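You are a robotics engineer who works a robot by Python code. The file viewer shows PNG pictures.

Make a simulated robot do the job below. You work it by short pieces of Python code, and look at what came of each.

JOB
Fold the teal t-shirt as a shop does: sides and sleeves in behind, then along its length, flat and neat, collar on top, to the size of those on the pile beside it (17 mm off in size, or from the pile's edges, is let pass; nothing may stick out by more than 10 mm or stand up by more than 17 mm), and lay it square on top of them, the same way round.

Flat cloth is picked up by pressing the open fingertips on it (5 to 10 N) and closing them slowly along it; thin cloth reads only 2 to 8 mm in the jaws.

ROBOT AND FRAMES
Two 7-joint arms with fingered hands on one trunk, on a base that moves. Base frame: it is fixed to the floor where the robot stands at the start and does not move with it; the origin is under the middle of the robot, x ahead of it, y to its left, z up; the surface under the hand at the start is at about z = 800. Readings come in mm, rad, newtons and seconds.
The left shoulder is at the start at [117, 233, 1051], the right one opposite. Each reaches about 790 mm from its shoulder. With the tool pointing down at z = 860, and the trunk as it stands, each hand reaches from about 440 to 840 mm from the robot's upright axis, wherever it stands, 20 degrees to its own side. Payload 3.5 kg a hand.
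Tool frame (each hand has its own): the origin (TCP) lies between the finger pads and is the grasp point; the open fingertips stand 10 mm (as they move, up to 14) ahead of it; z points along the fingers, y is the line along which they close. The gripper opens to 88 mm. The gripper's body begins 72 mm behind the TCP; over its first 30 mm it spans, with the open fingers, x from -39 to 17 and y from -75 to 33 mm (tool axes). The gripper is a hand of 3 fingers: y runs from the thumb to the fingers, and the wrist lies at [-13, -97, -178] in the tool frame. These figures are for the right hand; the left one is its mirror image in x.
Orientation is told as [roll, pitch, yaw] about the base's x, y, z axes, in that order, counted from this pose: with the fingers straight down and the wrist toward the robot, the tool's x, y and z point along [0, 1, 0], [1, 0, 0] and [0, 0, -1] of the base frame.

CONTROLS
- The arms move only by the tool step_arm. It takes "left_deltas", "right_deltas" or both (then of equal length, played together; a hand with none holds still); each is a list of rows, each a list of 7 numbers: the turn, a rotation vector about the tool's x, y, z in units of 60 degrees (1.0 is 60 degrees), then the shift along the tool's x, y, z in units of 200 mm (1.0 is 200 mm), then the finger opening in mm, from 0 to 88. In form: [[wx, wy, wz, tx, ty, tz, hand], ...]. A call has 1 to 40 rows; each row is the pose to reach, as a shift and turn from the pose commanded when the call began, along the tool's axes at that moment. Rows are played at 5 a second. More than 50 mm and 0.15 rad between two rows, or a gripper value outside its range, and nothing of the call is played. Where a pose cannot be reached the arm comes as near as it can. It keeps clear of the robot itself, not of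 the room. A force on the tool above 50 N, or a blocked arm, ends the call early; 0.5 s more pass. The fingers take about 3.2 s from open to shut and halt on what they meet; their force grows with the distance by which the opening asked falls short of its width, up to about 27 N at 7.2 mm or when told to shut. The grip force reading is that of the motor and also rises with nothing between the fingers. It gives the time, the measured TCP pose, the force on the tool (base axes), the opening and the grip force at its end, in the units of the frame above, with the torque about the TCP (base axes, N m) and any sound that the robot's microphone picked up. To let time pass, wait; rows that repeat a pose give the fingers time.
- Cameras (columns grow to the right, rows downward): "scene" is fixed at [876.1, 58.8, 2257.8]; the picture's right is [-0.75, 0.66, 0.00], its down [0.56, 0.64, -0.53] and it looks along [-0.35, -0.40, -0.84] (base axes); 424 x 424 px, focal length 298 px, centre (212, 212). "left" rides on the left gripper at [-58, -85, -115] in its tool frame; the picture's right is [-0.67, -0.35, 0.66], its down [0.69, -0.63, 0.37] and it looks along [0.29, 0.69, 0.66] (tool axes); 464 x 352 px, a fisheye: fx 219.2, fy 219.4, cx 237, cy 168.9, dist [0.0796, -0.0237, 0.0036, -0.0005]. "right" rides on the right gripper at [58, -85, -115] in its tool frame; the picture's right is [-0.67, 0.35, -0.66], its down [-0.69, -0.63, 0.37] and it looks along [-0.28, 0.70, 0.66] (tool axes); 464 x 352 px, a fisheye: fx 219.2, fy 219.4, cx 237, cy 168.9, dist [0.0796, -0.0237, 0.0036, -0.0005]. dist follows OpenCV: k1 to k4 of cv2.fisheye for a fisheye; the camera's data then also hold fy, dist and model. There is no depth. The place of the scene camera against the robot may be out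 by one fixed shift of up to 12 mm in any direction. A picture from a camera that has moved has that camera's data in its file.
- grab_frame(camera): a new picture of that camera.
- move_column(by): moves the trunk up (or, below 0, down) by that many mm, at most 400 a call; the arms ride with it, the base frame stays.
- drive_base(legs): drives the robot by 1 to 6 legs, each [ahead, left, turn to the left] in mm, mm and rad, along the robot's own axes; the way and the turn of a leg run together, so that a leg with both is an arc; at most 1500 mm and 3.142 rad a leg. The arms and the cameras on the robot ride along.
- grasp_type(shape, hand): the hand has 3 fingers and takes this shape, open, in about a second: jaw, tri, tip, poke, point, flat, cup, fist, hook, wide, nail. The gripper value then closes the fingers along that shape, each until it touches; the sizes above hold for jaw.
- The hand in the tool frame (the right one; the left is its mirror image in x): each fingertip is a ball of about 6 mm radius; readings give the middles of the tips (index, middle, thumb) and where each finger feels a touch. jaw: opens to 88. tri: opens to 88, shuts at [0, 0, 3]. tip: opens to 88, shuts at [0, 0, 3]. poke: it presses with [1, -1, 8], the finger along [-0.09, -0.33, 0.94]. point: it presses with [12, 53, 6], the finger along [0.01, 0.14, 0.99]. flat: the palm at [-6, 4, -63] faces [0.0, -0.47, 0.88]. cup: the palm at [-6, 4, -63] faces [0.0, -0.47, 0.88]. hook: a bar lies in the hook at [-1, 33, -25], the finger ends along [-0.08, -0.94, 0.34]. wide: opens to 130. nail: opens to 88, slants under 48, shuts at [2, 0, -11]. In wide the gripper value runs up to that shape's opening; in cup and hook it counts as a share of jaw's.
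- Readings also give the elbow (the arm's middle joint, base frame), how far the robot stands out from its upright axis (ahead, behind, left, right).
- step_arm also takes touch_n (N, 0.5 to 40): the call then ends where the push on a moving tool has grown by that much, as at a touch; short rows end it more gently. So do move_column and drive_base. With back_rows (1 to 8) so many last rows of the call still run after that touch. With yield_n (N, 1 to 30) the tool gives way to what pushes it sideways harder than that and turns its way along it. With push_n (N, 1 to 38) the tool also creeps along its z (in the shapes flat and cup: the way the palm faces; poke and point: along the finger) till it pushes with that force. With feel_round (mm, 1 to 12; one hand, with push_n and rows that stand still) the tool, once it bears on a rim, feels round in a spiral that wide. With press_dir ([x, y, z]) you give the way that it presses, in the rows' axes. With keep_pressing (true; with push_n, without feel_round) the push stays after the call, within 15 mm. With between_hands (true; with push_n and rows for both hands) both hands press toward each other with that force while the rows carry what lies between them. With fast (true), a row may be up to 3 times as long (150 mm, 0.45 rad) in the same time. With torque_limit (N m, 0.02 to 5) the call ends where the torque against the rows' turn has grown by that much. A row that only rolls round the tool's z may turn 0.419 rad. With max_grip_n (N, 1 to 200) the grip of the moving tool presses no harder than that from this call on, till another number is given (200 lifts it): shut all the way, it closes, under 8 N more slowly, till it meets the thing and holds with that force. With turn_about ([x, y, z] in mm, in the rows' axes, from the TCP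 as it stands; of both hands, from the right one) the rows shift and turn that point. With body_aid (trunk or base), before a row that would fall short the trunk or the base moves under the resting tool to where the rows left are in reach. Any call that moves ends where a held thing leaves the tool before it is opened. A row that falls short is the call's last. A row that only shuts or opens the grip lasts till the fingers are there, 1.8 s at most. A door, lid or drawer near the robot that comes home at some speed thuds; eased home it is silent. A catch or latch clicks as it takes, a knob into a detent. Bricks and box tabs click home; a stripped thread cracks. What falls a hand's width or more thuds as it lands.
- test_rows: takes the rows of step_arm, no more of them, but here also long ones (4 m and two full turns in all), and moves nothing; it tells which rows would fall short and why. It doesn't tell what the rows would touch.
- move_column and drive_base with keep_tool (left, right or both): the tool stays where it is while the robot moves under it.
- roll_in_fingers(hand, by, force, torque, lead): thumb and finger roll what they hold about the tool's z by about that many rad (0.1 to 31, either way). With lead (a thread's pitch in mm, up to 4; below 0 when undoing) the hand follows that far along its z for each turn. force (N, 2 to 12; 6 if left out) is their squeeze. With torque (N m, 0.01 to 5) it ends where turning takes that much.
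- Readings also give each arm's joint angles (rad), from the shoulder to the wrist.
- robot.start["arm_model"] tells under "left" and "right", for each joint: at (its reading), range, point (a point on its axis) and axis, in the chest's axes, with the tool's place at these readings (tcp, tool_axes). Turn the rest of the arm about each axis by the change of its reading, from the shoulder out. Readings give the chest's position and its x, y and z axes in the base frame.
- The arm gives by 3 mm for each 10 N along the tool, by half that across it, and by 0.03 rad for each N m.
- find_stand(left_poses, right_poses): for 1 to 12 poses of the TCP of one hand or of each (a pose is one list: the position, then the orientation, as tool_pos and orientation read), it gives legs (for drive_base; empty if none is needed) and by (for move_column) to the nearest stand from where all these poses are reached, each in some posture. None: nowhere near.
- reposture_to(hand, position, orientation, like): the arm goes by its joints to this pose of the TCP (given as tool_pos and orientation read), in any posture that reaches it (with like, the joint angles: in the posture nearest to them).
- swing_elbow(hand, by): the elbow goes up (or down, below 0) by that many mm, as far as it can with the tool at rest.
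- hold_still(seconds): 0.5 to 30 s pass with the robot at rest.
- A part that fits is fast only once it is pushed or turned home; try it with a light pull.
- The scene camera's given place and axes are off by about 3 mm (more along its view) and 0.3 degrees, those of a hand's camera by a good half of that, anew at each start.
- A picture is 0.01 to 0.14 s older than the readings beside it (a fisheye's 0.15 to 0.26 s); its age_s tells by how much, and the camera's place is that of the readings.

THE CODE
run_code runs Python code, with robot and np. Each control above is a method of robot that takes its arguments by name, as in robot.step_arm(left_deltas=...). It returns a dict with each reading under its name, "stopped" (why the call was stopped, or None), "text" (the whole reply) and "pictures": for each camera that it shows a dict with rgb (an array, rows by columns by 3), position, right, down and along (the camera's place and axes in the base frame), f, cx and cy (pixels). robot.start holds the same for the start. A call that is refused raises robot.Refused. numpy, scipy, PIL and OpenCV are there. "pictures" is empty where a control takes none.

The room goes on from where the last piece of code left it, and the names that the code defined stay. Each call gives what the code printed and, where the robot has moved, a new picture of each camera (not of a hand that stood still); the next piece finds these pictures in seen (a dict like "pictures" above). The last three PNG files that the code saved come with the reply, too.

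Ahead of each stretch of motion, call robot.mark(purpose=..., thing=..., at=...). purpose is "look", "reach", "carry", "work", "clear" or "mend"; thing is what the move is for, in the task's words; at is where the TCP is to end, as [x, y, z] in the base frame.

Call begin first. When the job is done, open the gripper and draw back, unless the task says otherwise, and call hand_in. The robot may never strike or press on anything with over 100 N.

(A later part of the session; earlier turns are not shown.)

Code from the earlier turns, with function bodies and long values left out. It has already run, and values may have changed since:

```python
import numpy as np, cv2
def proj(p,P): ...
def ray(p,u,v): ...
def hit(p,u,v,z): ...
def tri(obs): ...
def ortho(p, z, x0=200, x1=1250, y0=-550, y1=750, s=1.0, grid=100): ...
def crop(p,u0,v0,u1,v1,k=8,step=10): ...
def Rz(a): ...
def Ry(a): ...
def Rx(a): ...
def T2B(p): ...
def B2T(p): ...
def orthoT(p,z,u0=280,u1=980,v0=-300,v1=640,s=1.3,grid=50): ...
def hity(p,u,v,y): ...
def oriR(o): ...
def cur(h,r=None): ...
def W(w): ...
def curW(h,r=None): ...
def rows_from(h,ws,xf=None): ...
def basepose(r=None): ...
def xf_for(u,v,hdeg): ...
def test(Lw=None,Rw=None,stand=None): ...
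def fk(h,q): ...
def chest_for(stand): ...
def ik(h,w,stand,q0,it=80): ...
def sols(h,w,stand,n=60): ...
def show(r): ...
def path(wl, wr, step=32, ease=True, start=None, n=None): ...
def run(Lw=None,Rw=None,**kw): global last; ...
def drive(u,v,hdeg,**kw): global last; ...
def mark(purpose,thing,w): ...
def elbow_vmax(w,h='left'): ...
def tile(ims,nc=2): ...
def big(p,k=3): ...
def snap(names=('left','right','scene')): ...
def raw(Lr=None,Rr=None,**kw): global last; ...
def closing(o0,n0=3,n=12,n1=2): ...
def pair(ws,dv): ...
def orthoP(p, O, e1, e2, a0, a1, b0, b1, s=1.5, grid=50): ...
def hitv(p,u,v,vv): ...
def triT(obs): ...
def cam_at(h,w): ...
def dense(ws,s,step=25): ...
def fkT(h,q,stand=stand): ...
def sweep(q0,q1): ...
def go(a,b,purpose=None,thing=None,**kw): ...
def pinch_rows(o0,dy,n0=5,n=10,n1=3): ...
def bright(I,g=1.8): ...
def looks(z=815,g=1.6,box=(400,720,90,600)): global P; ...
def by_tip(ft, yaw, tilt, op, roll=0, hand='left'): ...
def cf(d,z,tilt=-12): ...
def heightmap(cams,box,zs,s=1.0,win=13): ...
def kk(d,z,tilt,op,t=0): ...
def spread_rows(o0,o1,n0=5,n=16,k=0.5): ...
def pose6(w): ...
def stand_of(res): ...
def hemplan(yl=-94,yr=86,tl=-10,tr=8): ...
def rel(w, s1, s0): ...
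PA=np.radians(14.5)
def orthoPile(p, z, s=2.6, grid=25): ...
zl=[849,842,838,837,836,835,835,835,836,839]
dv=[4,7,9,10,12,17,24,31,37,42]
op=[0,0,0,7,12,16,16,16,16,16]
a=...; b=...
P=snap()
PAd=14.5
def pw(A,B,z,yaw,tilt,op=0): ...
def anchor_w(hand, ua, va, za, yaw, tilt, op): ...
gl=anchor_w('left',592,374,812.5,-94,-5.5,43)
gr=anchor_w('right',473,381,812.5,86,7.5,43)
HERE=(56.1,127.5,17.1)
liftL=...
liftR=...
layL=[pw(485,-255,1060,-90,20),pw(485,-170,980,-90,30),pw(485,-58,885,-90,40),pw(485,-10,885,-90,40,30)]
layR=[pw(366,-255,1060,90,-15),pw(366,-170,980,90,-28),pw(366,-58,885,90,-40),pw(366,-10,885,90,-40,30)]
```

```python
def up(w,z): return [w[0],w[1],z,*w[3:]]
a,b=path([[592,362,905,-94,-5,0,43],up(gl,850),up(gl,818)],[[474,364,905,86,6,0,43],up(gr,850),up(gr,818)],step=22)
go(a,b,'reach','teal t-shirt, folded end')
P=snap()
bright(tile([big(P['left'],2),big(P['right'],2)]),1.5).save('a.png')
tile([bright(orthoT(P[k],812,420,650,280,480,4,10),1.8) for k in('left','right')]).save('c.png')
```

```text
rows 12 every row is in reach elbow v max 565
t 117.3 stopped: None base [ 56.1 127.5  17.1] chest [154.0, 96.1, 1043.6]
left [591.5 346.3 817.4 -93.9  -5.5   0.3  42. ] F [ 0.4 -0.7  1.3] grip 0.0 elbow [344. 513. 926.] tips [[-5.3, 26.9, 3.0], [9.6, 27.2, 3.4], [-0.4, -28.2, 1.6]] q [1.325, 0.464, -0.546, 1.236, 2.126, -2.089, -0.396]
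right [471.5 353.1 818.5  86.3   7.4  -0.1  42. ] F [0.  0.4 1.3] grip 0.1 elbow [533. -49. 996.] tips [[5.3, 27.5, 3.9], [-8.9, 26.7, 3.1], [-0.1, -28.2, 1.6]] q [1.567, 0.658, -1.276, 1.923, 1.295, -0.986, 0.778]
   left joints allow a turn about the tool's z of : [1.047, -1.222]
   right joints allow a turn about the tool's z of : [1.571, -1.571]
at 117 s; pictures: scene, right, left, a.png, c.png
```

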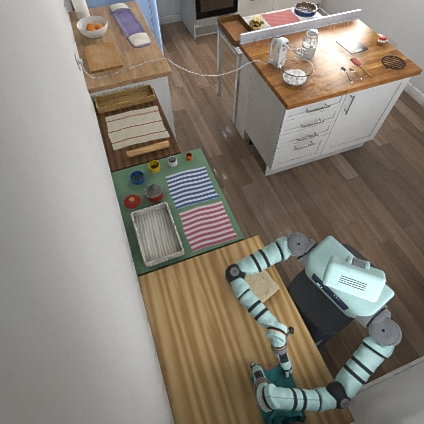

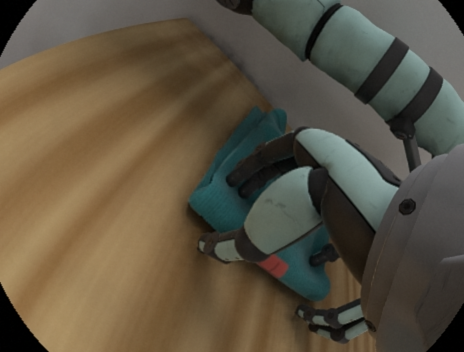

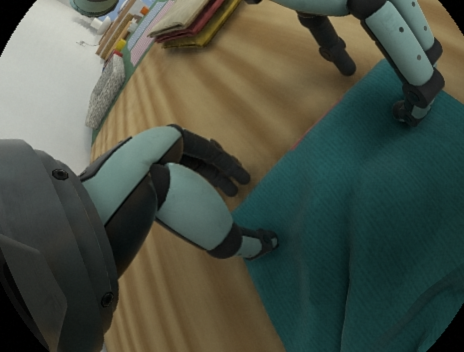

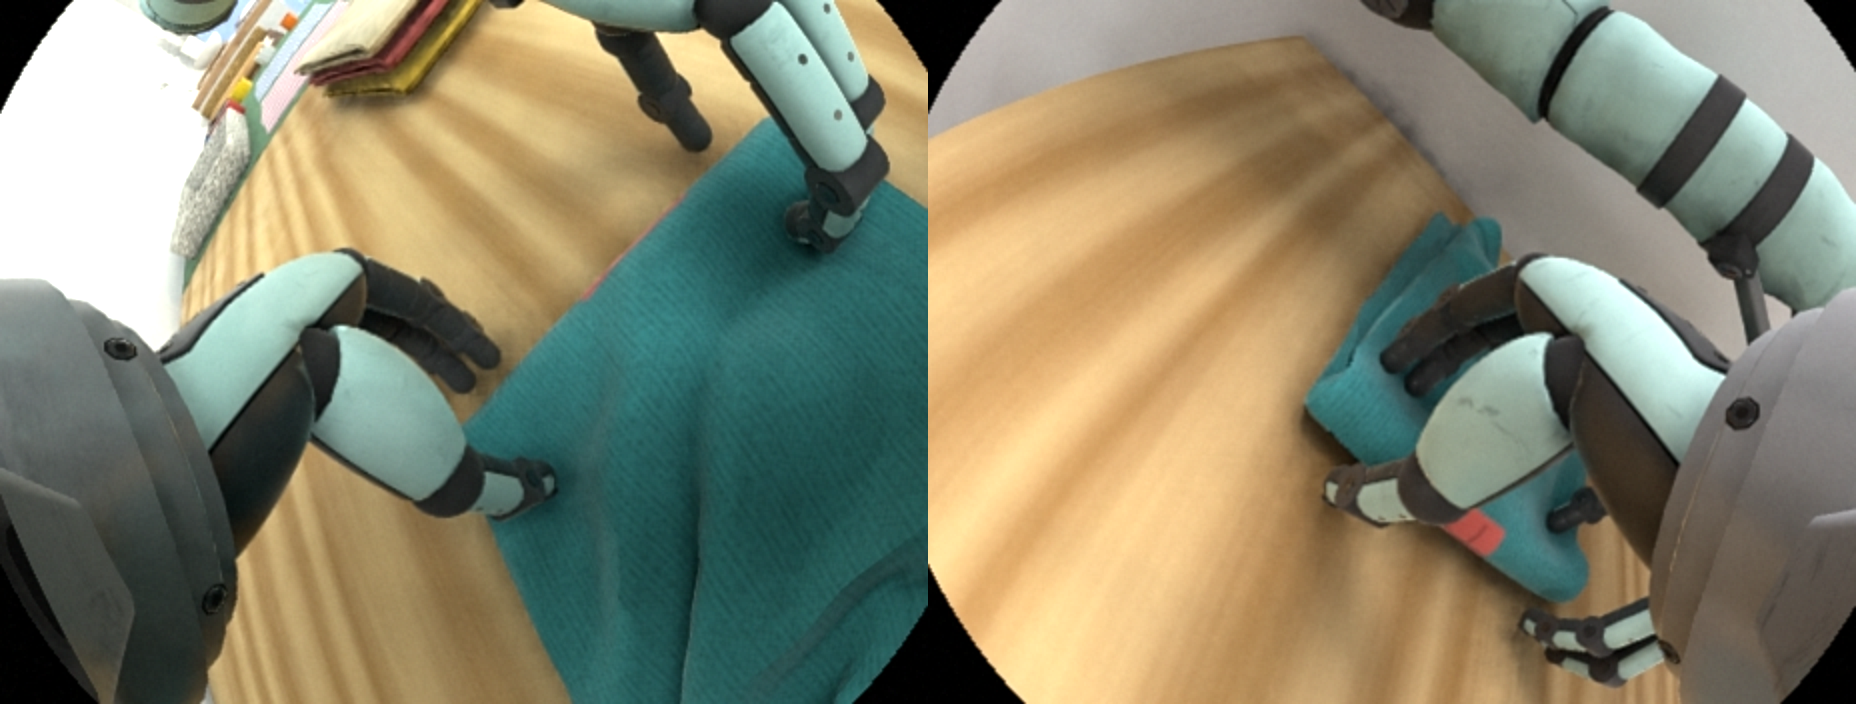

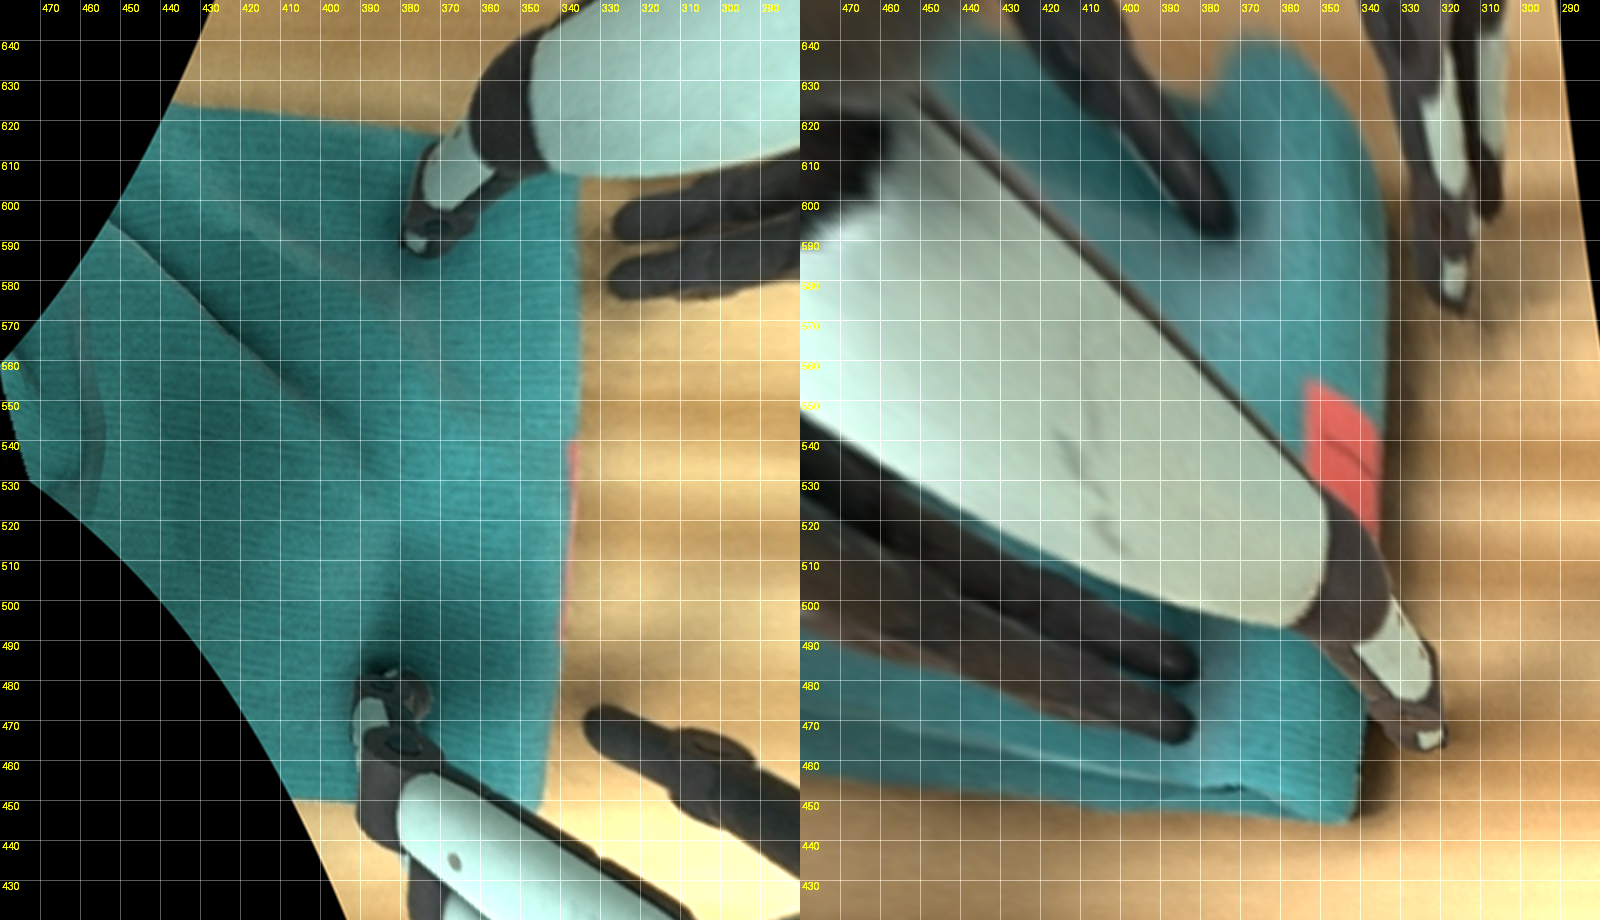

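```python
def anchor_of(hand):
    w=curW(hand);_,Rm=W(w);op=w[6]
    return w[:3]+B2T(Rm@(np.array([0,-(op/2+6),2.]) if hand=='left' else np.array([0,op/2+6,3.]))),w
(aL,wL_),(aR,wR_)=anchor_of('left'),anchor_of('right')
ops=[42]*6+list(np.linspace(42,0,13)[1:])+[0]*3
def tl(o): return np.degrees(np.arcsin(5.5/(max(o,7)+12)))-np.degrees(np.arcsin(5.5/54))
a=np.array([[*anchor_w('left',*aL,wL_[3],wL_[4]-tl(o),max(o,6))[:6],o] for o in ops]);a[:,5]=wL_[5]
b=np.array([[*anchor_w('right',*aR,wR_[3],wR_[4]+tl(o),max(o,6))[:6],o] for o in ops]);b[:,5]=wR_[5]
print(a[[0,-1]],b[[0,-1]])
go(a,b,push_n=7)
P=snap()
bright(tile([big(P['left'],2),big(P['right'],2)]),1.5).save('a.png')
tile([bright(crop(P['left'],180,40,464,324,3),1.8),bright(crop(P['right'],120,60,404,344,3),1.8)]).save('c.png')
```

```text
[[591.5 346.3 817.4 -93.9  -5.5   0.3  42. ]
 [592.7 364.1 817.4 -93.9 -16.5   0.3   0. ]] [[471.5 353.1 818.5  86.3   7.4  -0.1  42. ]
 [472.7 370.7 819.   86.3  18.4  -0.1   0. ]]
rows 21 every row is in reach elbow v max 549
t 121.6 stopped: None base [ 56.1 127.6  17.1] chest [152.4, 95.6, 1043.7]
left [592.5 363.1 814.4 -93.8 -16.4   0.4   5.2] F [-0.4 -3.6  6.5] grip 26.9 elbow [349. 513. 939.] tips [[-4.8, 7.6, 3.1], [9.4, 7.6, 3.6], [-1.3, -7.9, 1.1]] q [1.372, 0.483, -0.637, 1.251, 2.059, -2.14, -0.332]
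right [471.6 370.2 816.5  86.2  18.6  -0.1  10.5] F [-0.4 -1.8  6.8] grip 27.3 elbow [523. -62. 954.] tips [[4.9, 12.4, 3.1], [-8.8, 13.1, 2.7], [1.2, -4.7, 0.0]] q [1.417, 0.644, -1.206, 1.936, 1.044, -0.836, 0.757]
   left_mean force : [-1.63, -2.9, 6.19]
   right_mean force : [-0.62, -1.93, 6.98]
   left joints allow a turn about the tool's z of : [1.222, -1.396]
   right joints allow a turn about the tool's z of : [1.745, -0.175]
at 122 s; pictures: scene, right, left, a.png, c.png
```

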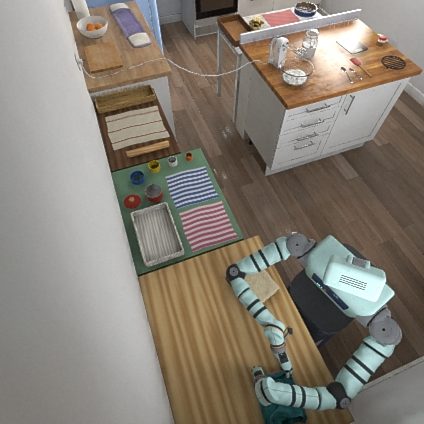

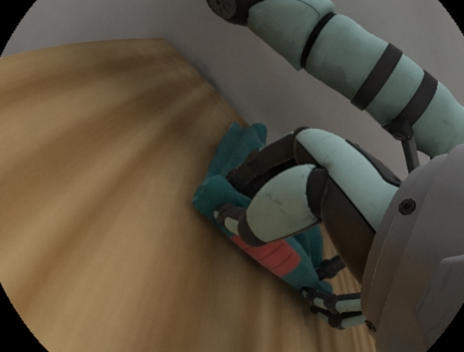

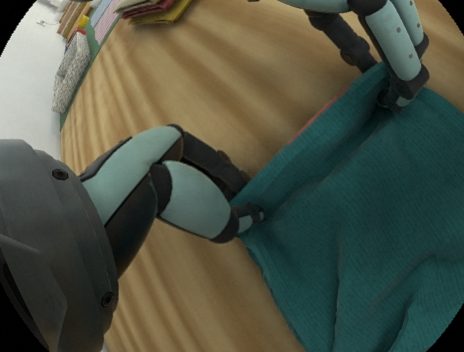

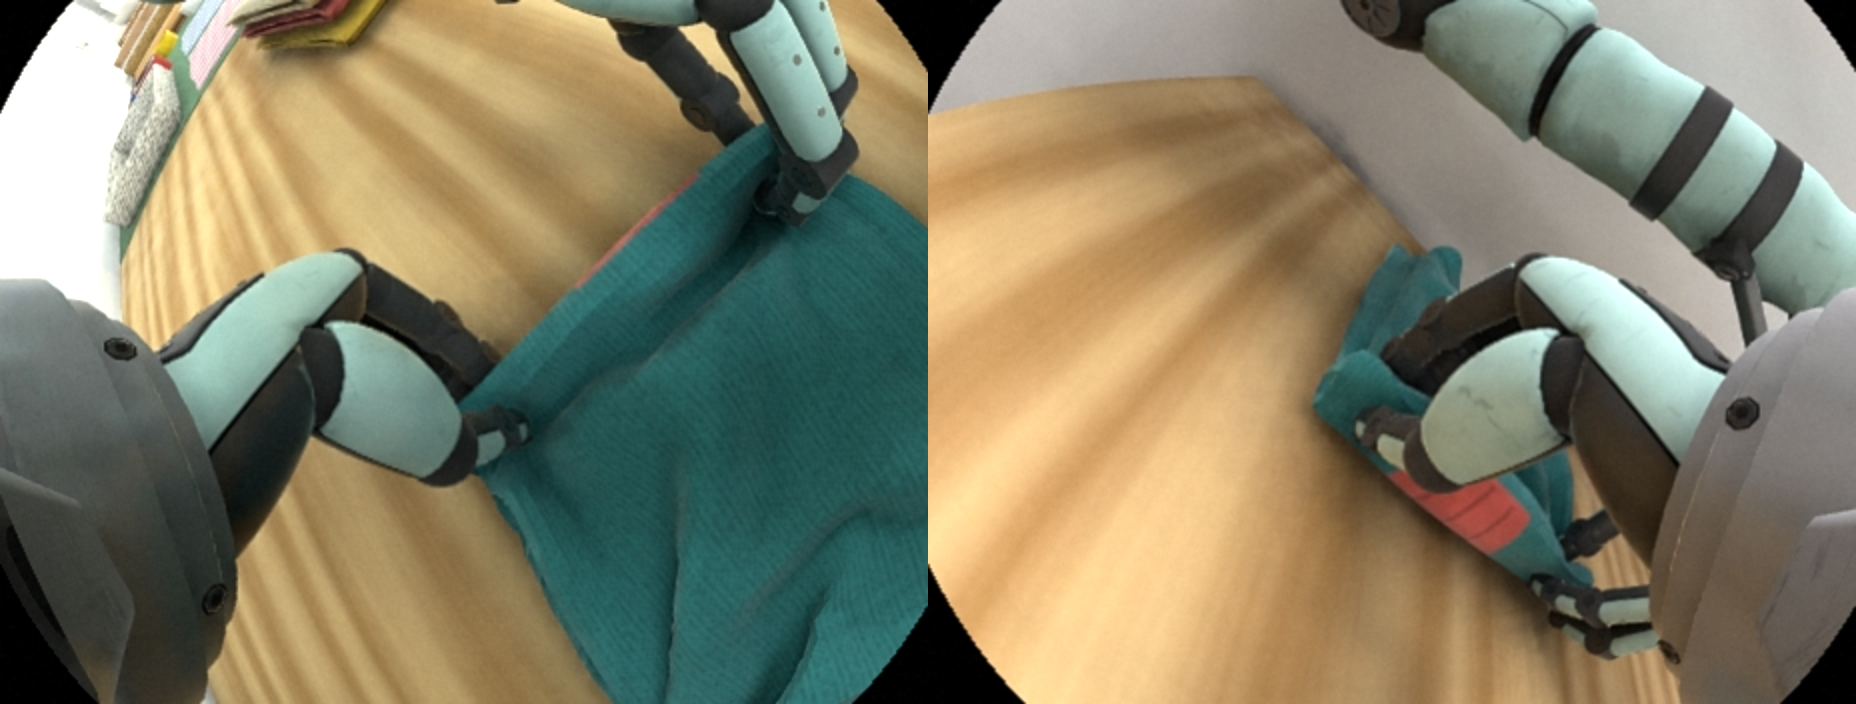

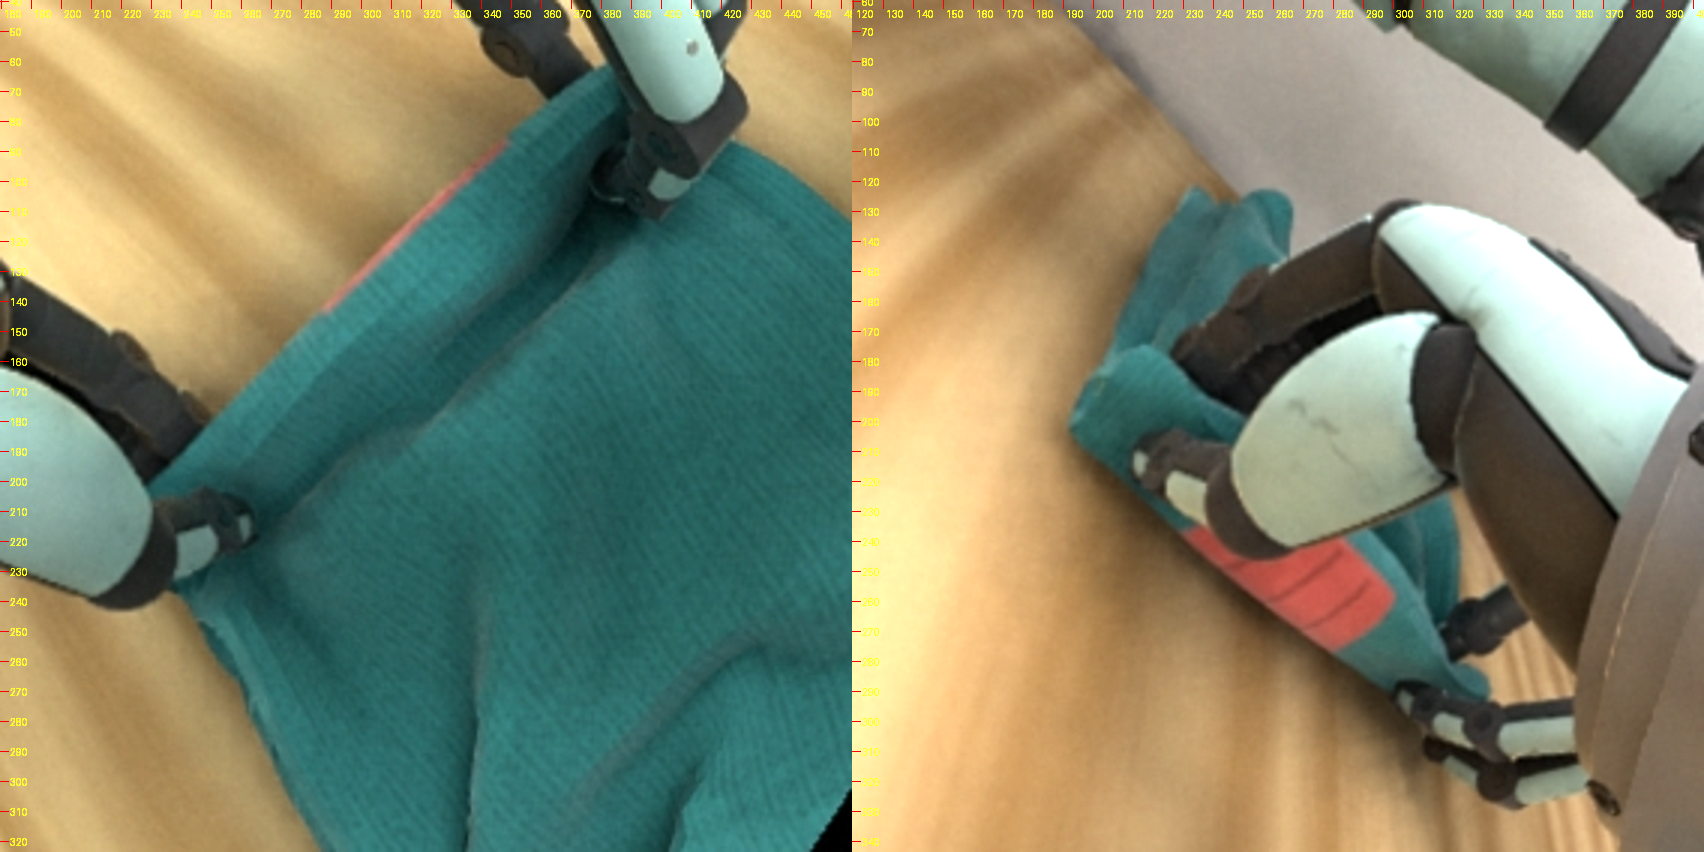

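```python
def duo(cu,cv,z,ang,tl_,tr_,sep=121.2,op=0):
    d=np.array([np.cos(np.radians(ang)),np.sin(np.radians(ang))])*sep/2
    return [cu+d[0],cv+d[1],z,ang-90.5,tl_,0,op],[cu-d[0],cv-d[1],z,ang+89.5,tr_,0,op]
ws=[duo(532,366,850,-3.3,-13,14),duo(532,358,930,-2,-4,4),duo(526,325,1015,3,6,-4),duo(515,265,1072,11.5,12,-8)]
a,b=path([w[0] for w in ws],[w[1] for w in ws],step=22,start={'left':[*curW('left')[:6],0],'right':[*curW('right')[:6],0]})
go(a,b,'carry','folded teal t-shirt')
P=snap()
bright(tile([big(P['left'],2),big(P['right'],2)]),1.5).save('a.png')
bright(crop(P['scene'],200,290,340,424,7),1.5).save('b.png')
```

```text
rows 17 every row is in reach elbow v max 555
t 125.4 stopped: None base [ 56.1 127.5  17.1] chest [154.4, 95.9, 1043.1]
left [ 575.1  278.5 1069.7  -78.9   11.9   -0.2    2.8] F [ 1.3  0.8 -2.3] grip 26.8 elbow [ 366.  523. 1046.] tips [[-4.8, 7.6, 3.1], [9.7, 8.1, 3.4], [-0.8, -7.1, 1.0]] q [1.689, 0.593, -0.482, 1.354, 2.403, -1.913, 0.101]
right [ 457.3  254.7 1069.1  100.8   -7.9    0.1    7.5] F [ 0.9  0.7 -0.4] grip 27.0 elbow [ 512.  -86. 1174.] tips [[3.9, 9.7, 3.2], [-10.2, 10.5, 3.1], [2.9, -6.0, 1.2]] q [2.107, 0.929, -1.065, 1.84, 2.496, -1.585, 0.497]
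   left joints allow a turn about the tool's z of : [0.524, -1.396]
   right joints allow a turn about the tool's z of : [2.269, -0.524]
at 126 s; pictures: scene, right, left, a.png, b.png
```

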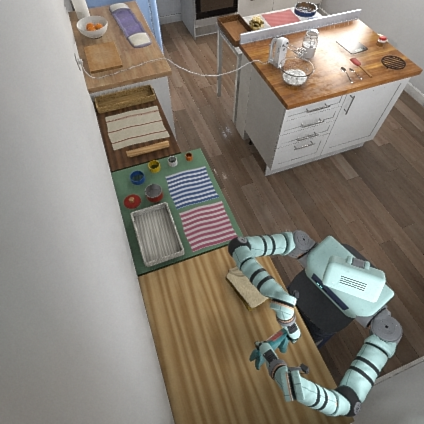

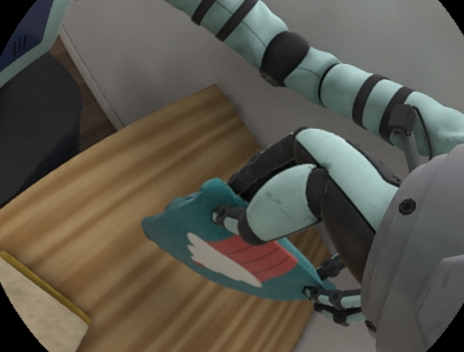

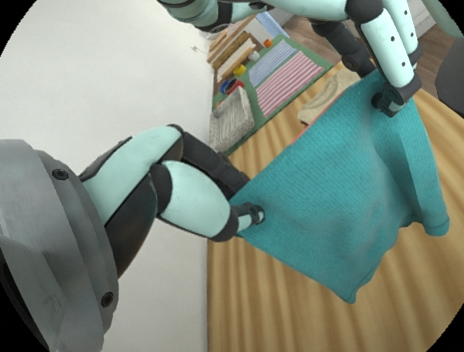

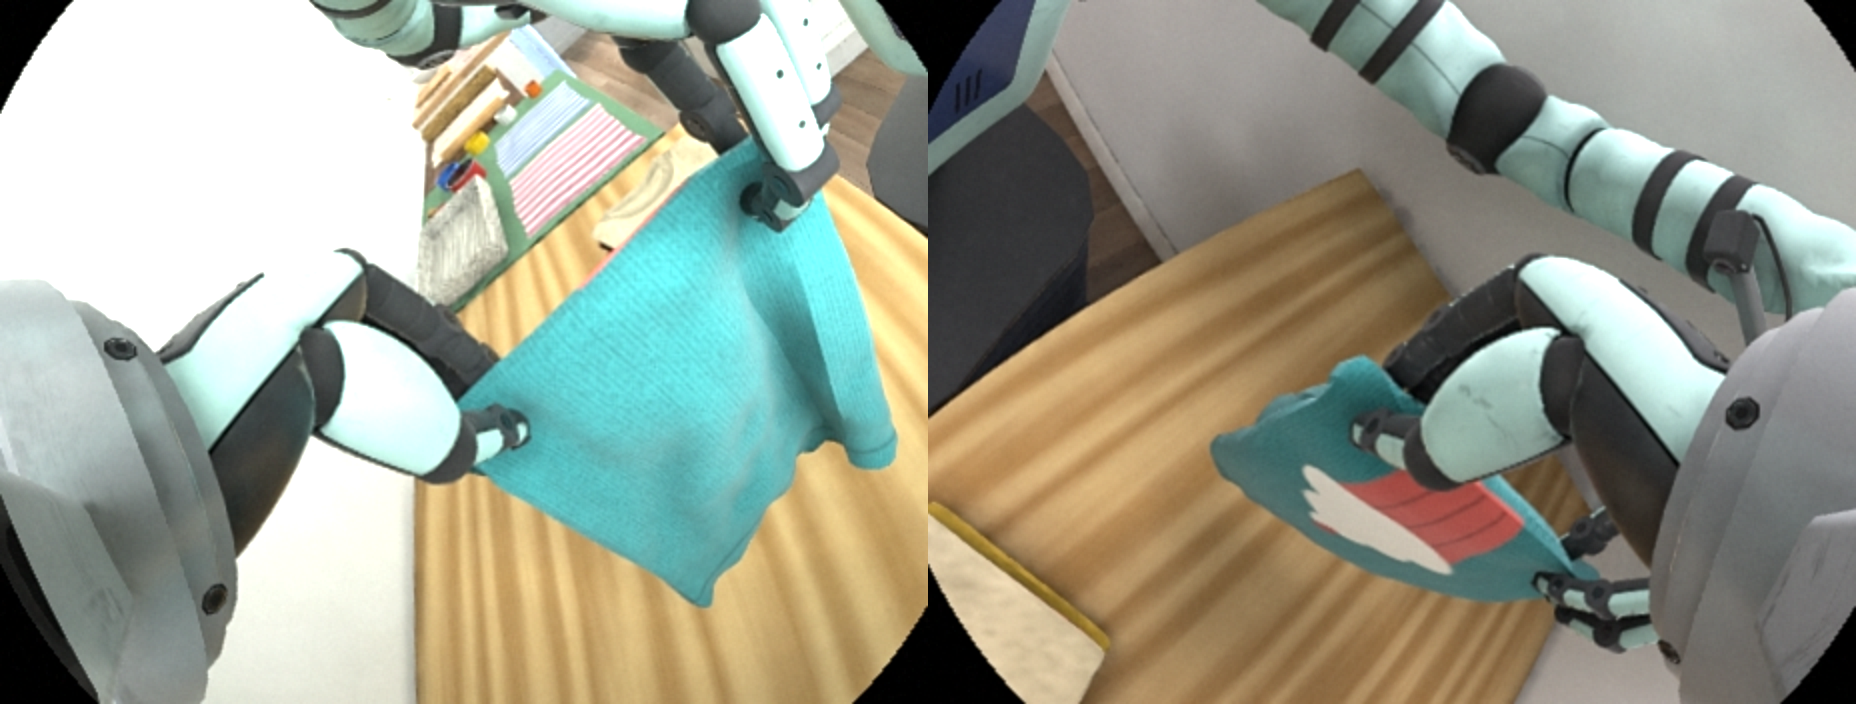

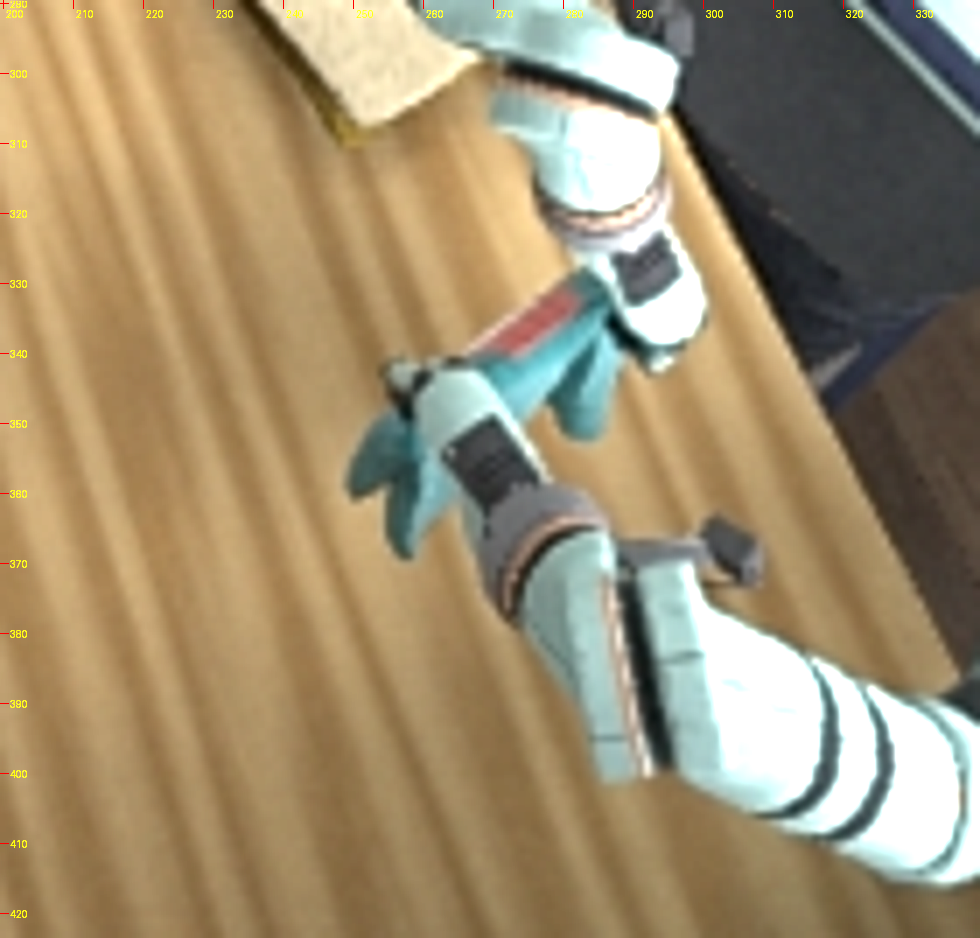

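```python
P10=P
print('hem far',triT([(P['left'],353,302),(P['scene'],257.5,369)]))
print('hem near',triT([(P['left'],441,232),(P['scene'],283,351.5)]))
ang=np.radians(11.5);e1=[np.cos(ang),np.sin(ang),0];nn=np.array([-np.sin(ang),np.cos(ang),0])
c0=np.array([516,266.5,0.])
tile([bright(orthoP(P['left'],c0+nn*15,e1,[0,0,1],-130,130,830,1110,3,20),1.5),bright(orthoP(P['right'],c0-nn*10,e1,[0,0,1],-130,130,830,1110,3,20),1.8)]).save('a.png')
bright(crop(P['right'],130,160,350,320,6),2).save('b.png')
```

```text
hem far (array([585.3, 326.3, 874.4]), [array([-0.1, -0.7]), array([0. , 0.2])])
hem near (array([456.9, 303.8, 881.1]), [array([-0.3,  0.5]), array([ 0.1, -0.1])])
at 126 s; pictures: a.png, b.png
```

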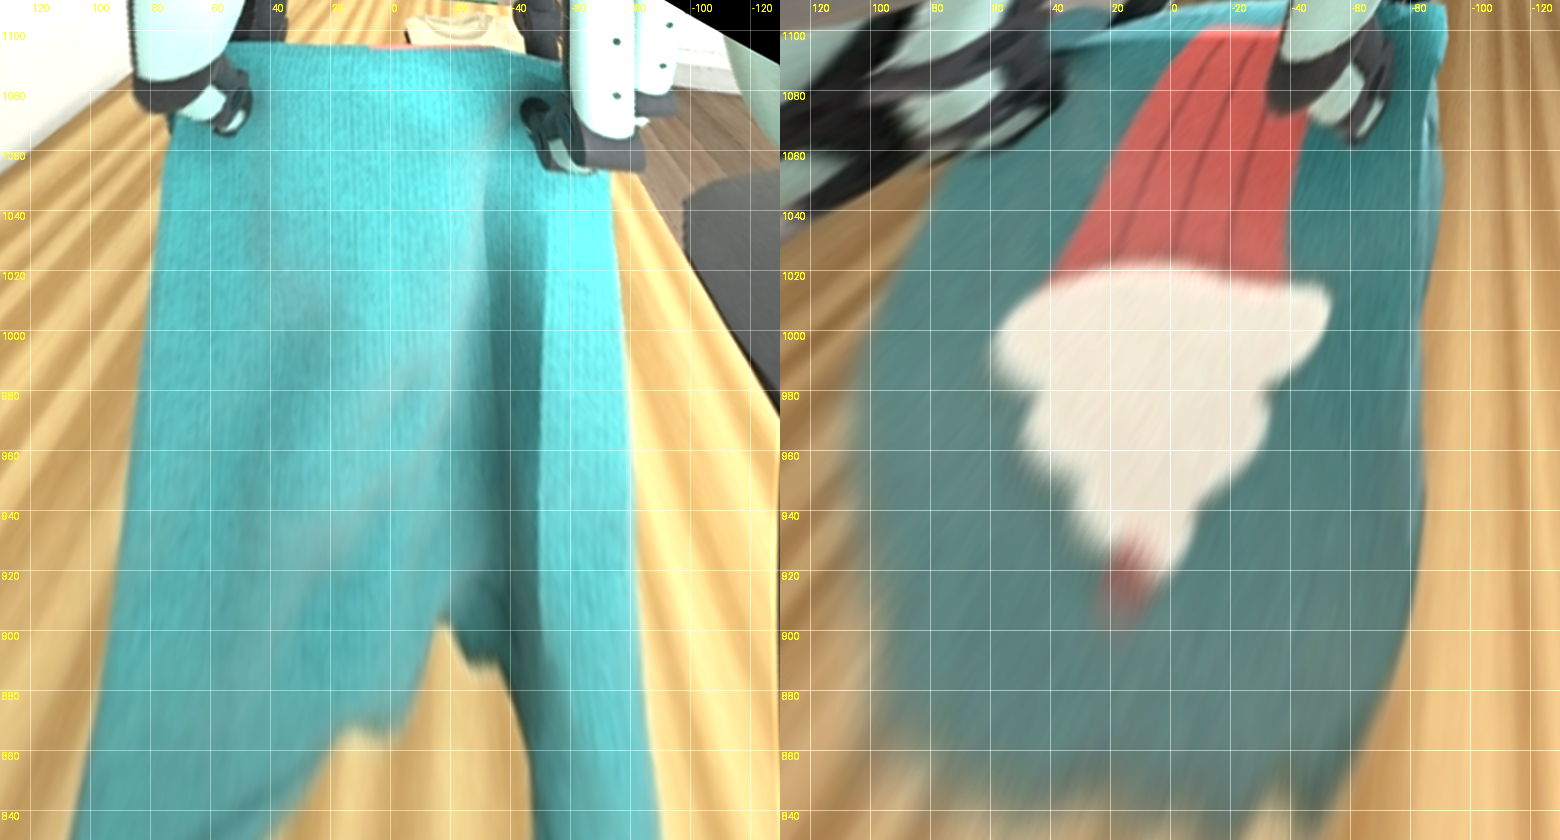

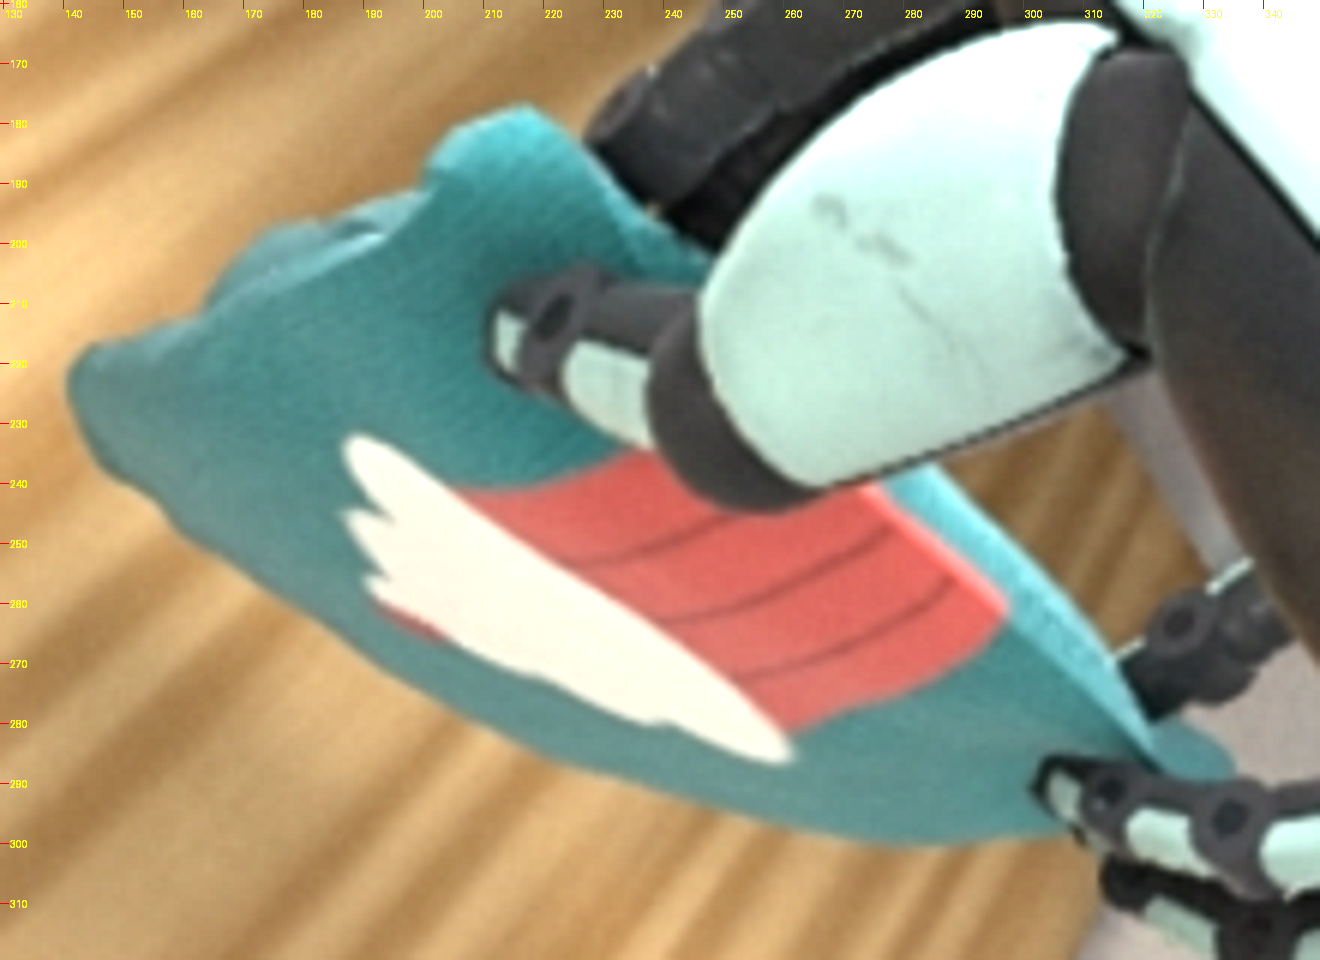

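```python
def lay(B,z,tl_,tr_,A=425.5,ang=13.5,op=0,sep=121.2):
    c=pw(A,B,z,0,0);return duo(c[0],c[1],z,ang,tl_,tr_,sep,op)
top=duo(512,250,1105,13,14,-10)
seq=[lay(-250,1100,17,-12),lay(-310,1060,20,-14),lay(-305,1028,20,-15),lay(-250,1026,24,-20),lay(-160,962,36,-34),lay(-75,893,50,-48),lay(-50,877,55,-52),lay(-10,880,55,-52,op=26),lay(10,940,40,-35,op=30)]
for s in [(-20,-190,18),(-30,-150,18),(-30,-180,12),(-40,-150,10),(-10,-220,22),(-40,-200,22)]:
    t=test([rel(top[0],HERE,s)]+[w[0] for w in seq],[rel(top[1],HERE,s)]+[w[1] for w in seq],s)
    print(s,np.array(rel(top[0],HERE,s)[:4]).round(),' | '.join(';'.join(l.split(';')[:2]) for l in t.split('\n')))
```

```text
(-20, -190, 18) [ 493.  -46. 1105.  -77.] right hand would fall short: row 9, 10 (row 9: the arm would meet the robot's body; short by 40.0 mm and 0.0 rad
(-30, -150, 18) [ 483.   -6. 1105.  -77.] every row is in reach
(-30, -180, 12) [ 495.  -90. 1105.  -83.] right hand would fall short: row 8, 9, 10 (row 8: the arm would meet the robot's body; short by 26.0 mm and 0.052 rad
(-40, -150, 10) [ 488.  -79. 1105.  -85.] right hand would fall short: row 9, 10 (row 9: the arm would meet the robot's body; short by 40.0 mm and 0.0 rad
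(-10, -220, 22) [ 491.  -40. 1105.  -73.] right hand would fall short: row 9, 10 (row 9: the arm would meet the robot's body; short by 34.0 mm and 0.0 rad
(-40, -200, 22) [ 461.  -20. 1105.  -73.] right hand would fall short: row 9 (row 9: the arm would meet the robot's body; short by 20.0 mm and 0.0 rad
at 126 s; pictures: scene
```

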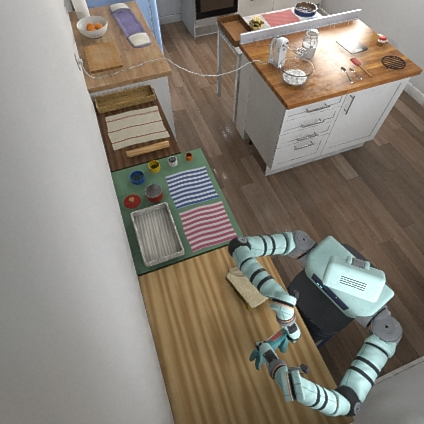

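```python
seq2=seq[:-2]+[lay(-5,880,58,-56,op=26),lay(25,940,45,-42,op=30)]
for s in [(-30,-150,18),(-40,-140,16),(-45,-130,14),(-35,-120,15),(-30,-110,14),(-50,-150,16),(-40,-100,12)]:
    t=test([rel(top[0],HERE,s)]+[w[0] for w in seq2],[rel(top[1],HERE,s)]+[w[1] for w in seq2],s)
    print(s,np.array(rel(top[0],HERE,s)[:4]).round(),' | '.join(';'.join(l.split(';')[:2]) for l in t.split('\n')))
```

```text
(-30, -150, 18) [ 483.   -6. 1105.  -77.] every row is in reach
(-40, -140, 16) [ 477.  -14. 1105.  -79.] right hand would fall short: row 9, 10 (row 9: the arm would meet the robot's body; short by 17.0 mm and 0.035 rad
(-45, -130, 14) [ 477.  -22. 1105.  -81.] right hand would fall short: row 9, 10 (row 9: the arm would meet the robot's body; short by 20.0 mm and 0.035 rad
(-35, -120, 15) [ 485.   -3. 1105.  -80.] every row is in reach
(-30, -110, 14) [ 492.   -2. 1105.  -81.] every row is in reach
(-50, -150, 16) [ 467.  -24. 1105.  -79.] right hand would fall short: row 9, 10 (row 9: the arm would meet the robot's body; short by 23.0 mm and 0.035 rad
(-40, -100, 12) [ 485.  -10. 1105.  -83.] every row is in reach
at 126 s; pictures: scene
```

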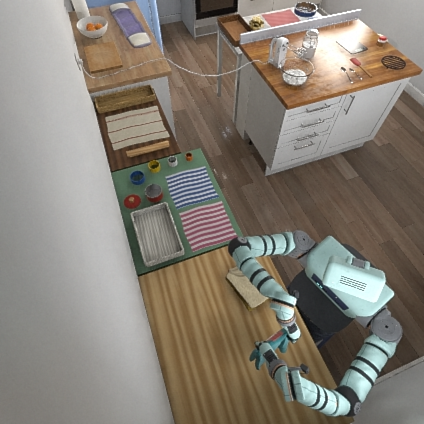

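```python
def held(): return {h:[*curW(h)[:6],0] for h in('left','right')}
a,b=path([top[0]],[top[1]],n=3,start=held())
if go(a,b,'carry','folded teal t-shirt'):
    mark('carry','folded teal t-shirt, to the pile',seq[2][0])
    drive(-28,-110,15)
    a,b=path([w[0] for w in seq[:7]],[w[1] for w in seq[:7]],step=22,start=held())
    print(len(a),test(a,b))
    P=snap()
    bright(tile([big(P['left'],2),big(P['right'],2)]),1.3).save('a.png')
    tile([orthoPile(P[k],855) for k in('left','right')]).save('b.png')
```

```text
rows 3 every row is in reach elbow v max 554
t 127.4 stopped: None base [ 56.1 127.5  17.1] chest [154.1, 95.8, 1043.1]
left [ 570.7  262.9 1104.8  -77.5   13.9    0.2    2.8] F [-0.   0.9 -1.5] grip 27.0 elbow [ 370.  517. 1066.] tips [[-4.8, 7.6, 3.1], [9.7, 8.1, 3.4], [-0.8, -7.1, 1.0]] q [1.758, 0.588, -0.476, 1.344, 2.4, -1.88, 0.152]
right [ 452.3  236.  1104.9  102.6  -10.1   -0.     7.2] F [ 0.9  0.9 -0.1] grip 27.4 elbow [ 501.  -91. 1196.] tips [[3.9, 9.7, 3.2], [-10.2, 10.5, 3.1], [2.9, -6.0, 1.2]] q [2.19, 0.956, -1.059, 1.785, 2.648, -1.703, 0.496]
   left joints allow a turn about the tool's z of : [0.524, -1.396]
   right joints allow a turn about the tool's z of : [2.094, -0.349]
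t 129.9 stopped: None base [ -28.5 -110.3   14.7] chest [-8.3, -98.7, 1043.1]
left [ 491.4    6.2 1104.3  -79.7   13.9    0.2    2. ] F [ 1.   1.4 -0.1] grip 27.0 elbow [ 299.  266. 1066.] tips [[-4.8, 7.6, 3.1], [7.3, 8.2, 4.3], [-1.9, -6.9, 1.9]] q [1.758, 0.588, -0.476, 1.344, 2.4, -1.88, 0.15]
right [ 372.1  -16.3 1104.9  100.4  -10.1    0.     7.2] F [ 1.1  0.4 -0.4] grip 27.4 elbow [ 408. -346. 1196.] tips [[3.9, 9.7, 3.2], [-10.2, 10.5, 3.1], [2.9, -6.0, 1.2]] q [2.19, 0.955, -1.061, 1.784, 2.649, -1.705, 0.496]
28 right hand would fall short: row 8, 9, 10 (row 8: joint 5 at its end (1 is at the shoulder); short by 9.0 mm and 0.017 rad; another posture of the arm reaches the last pose; with body_aid the robot looks for a place from which the rows are in reach)
at 130 s; pictures: scene, right, left, a.png, b.png
```

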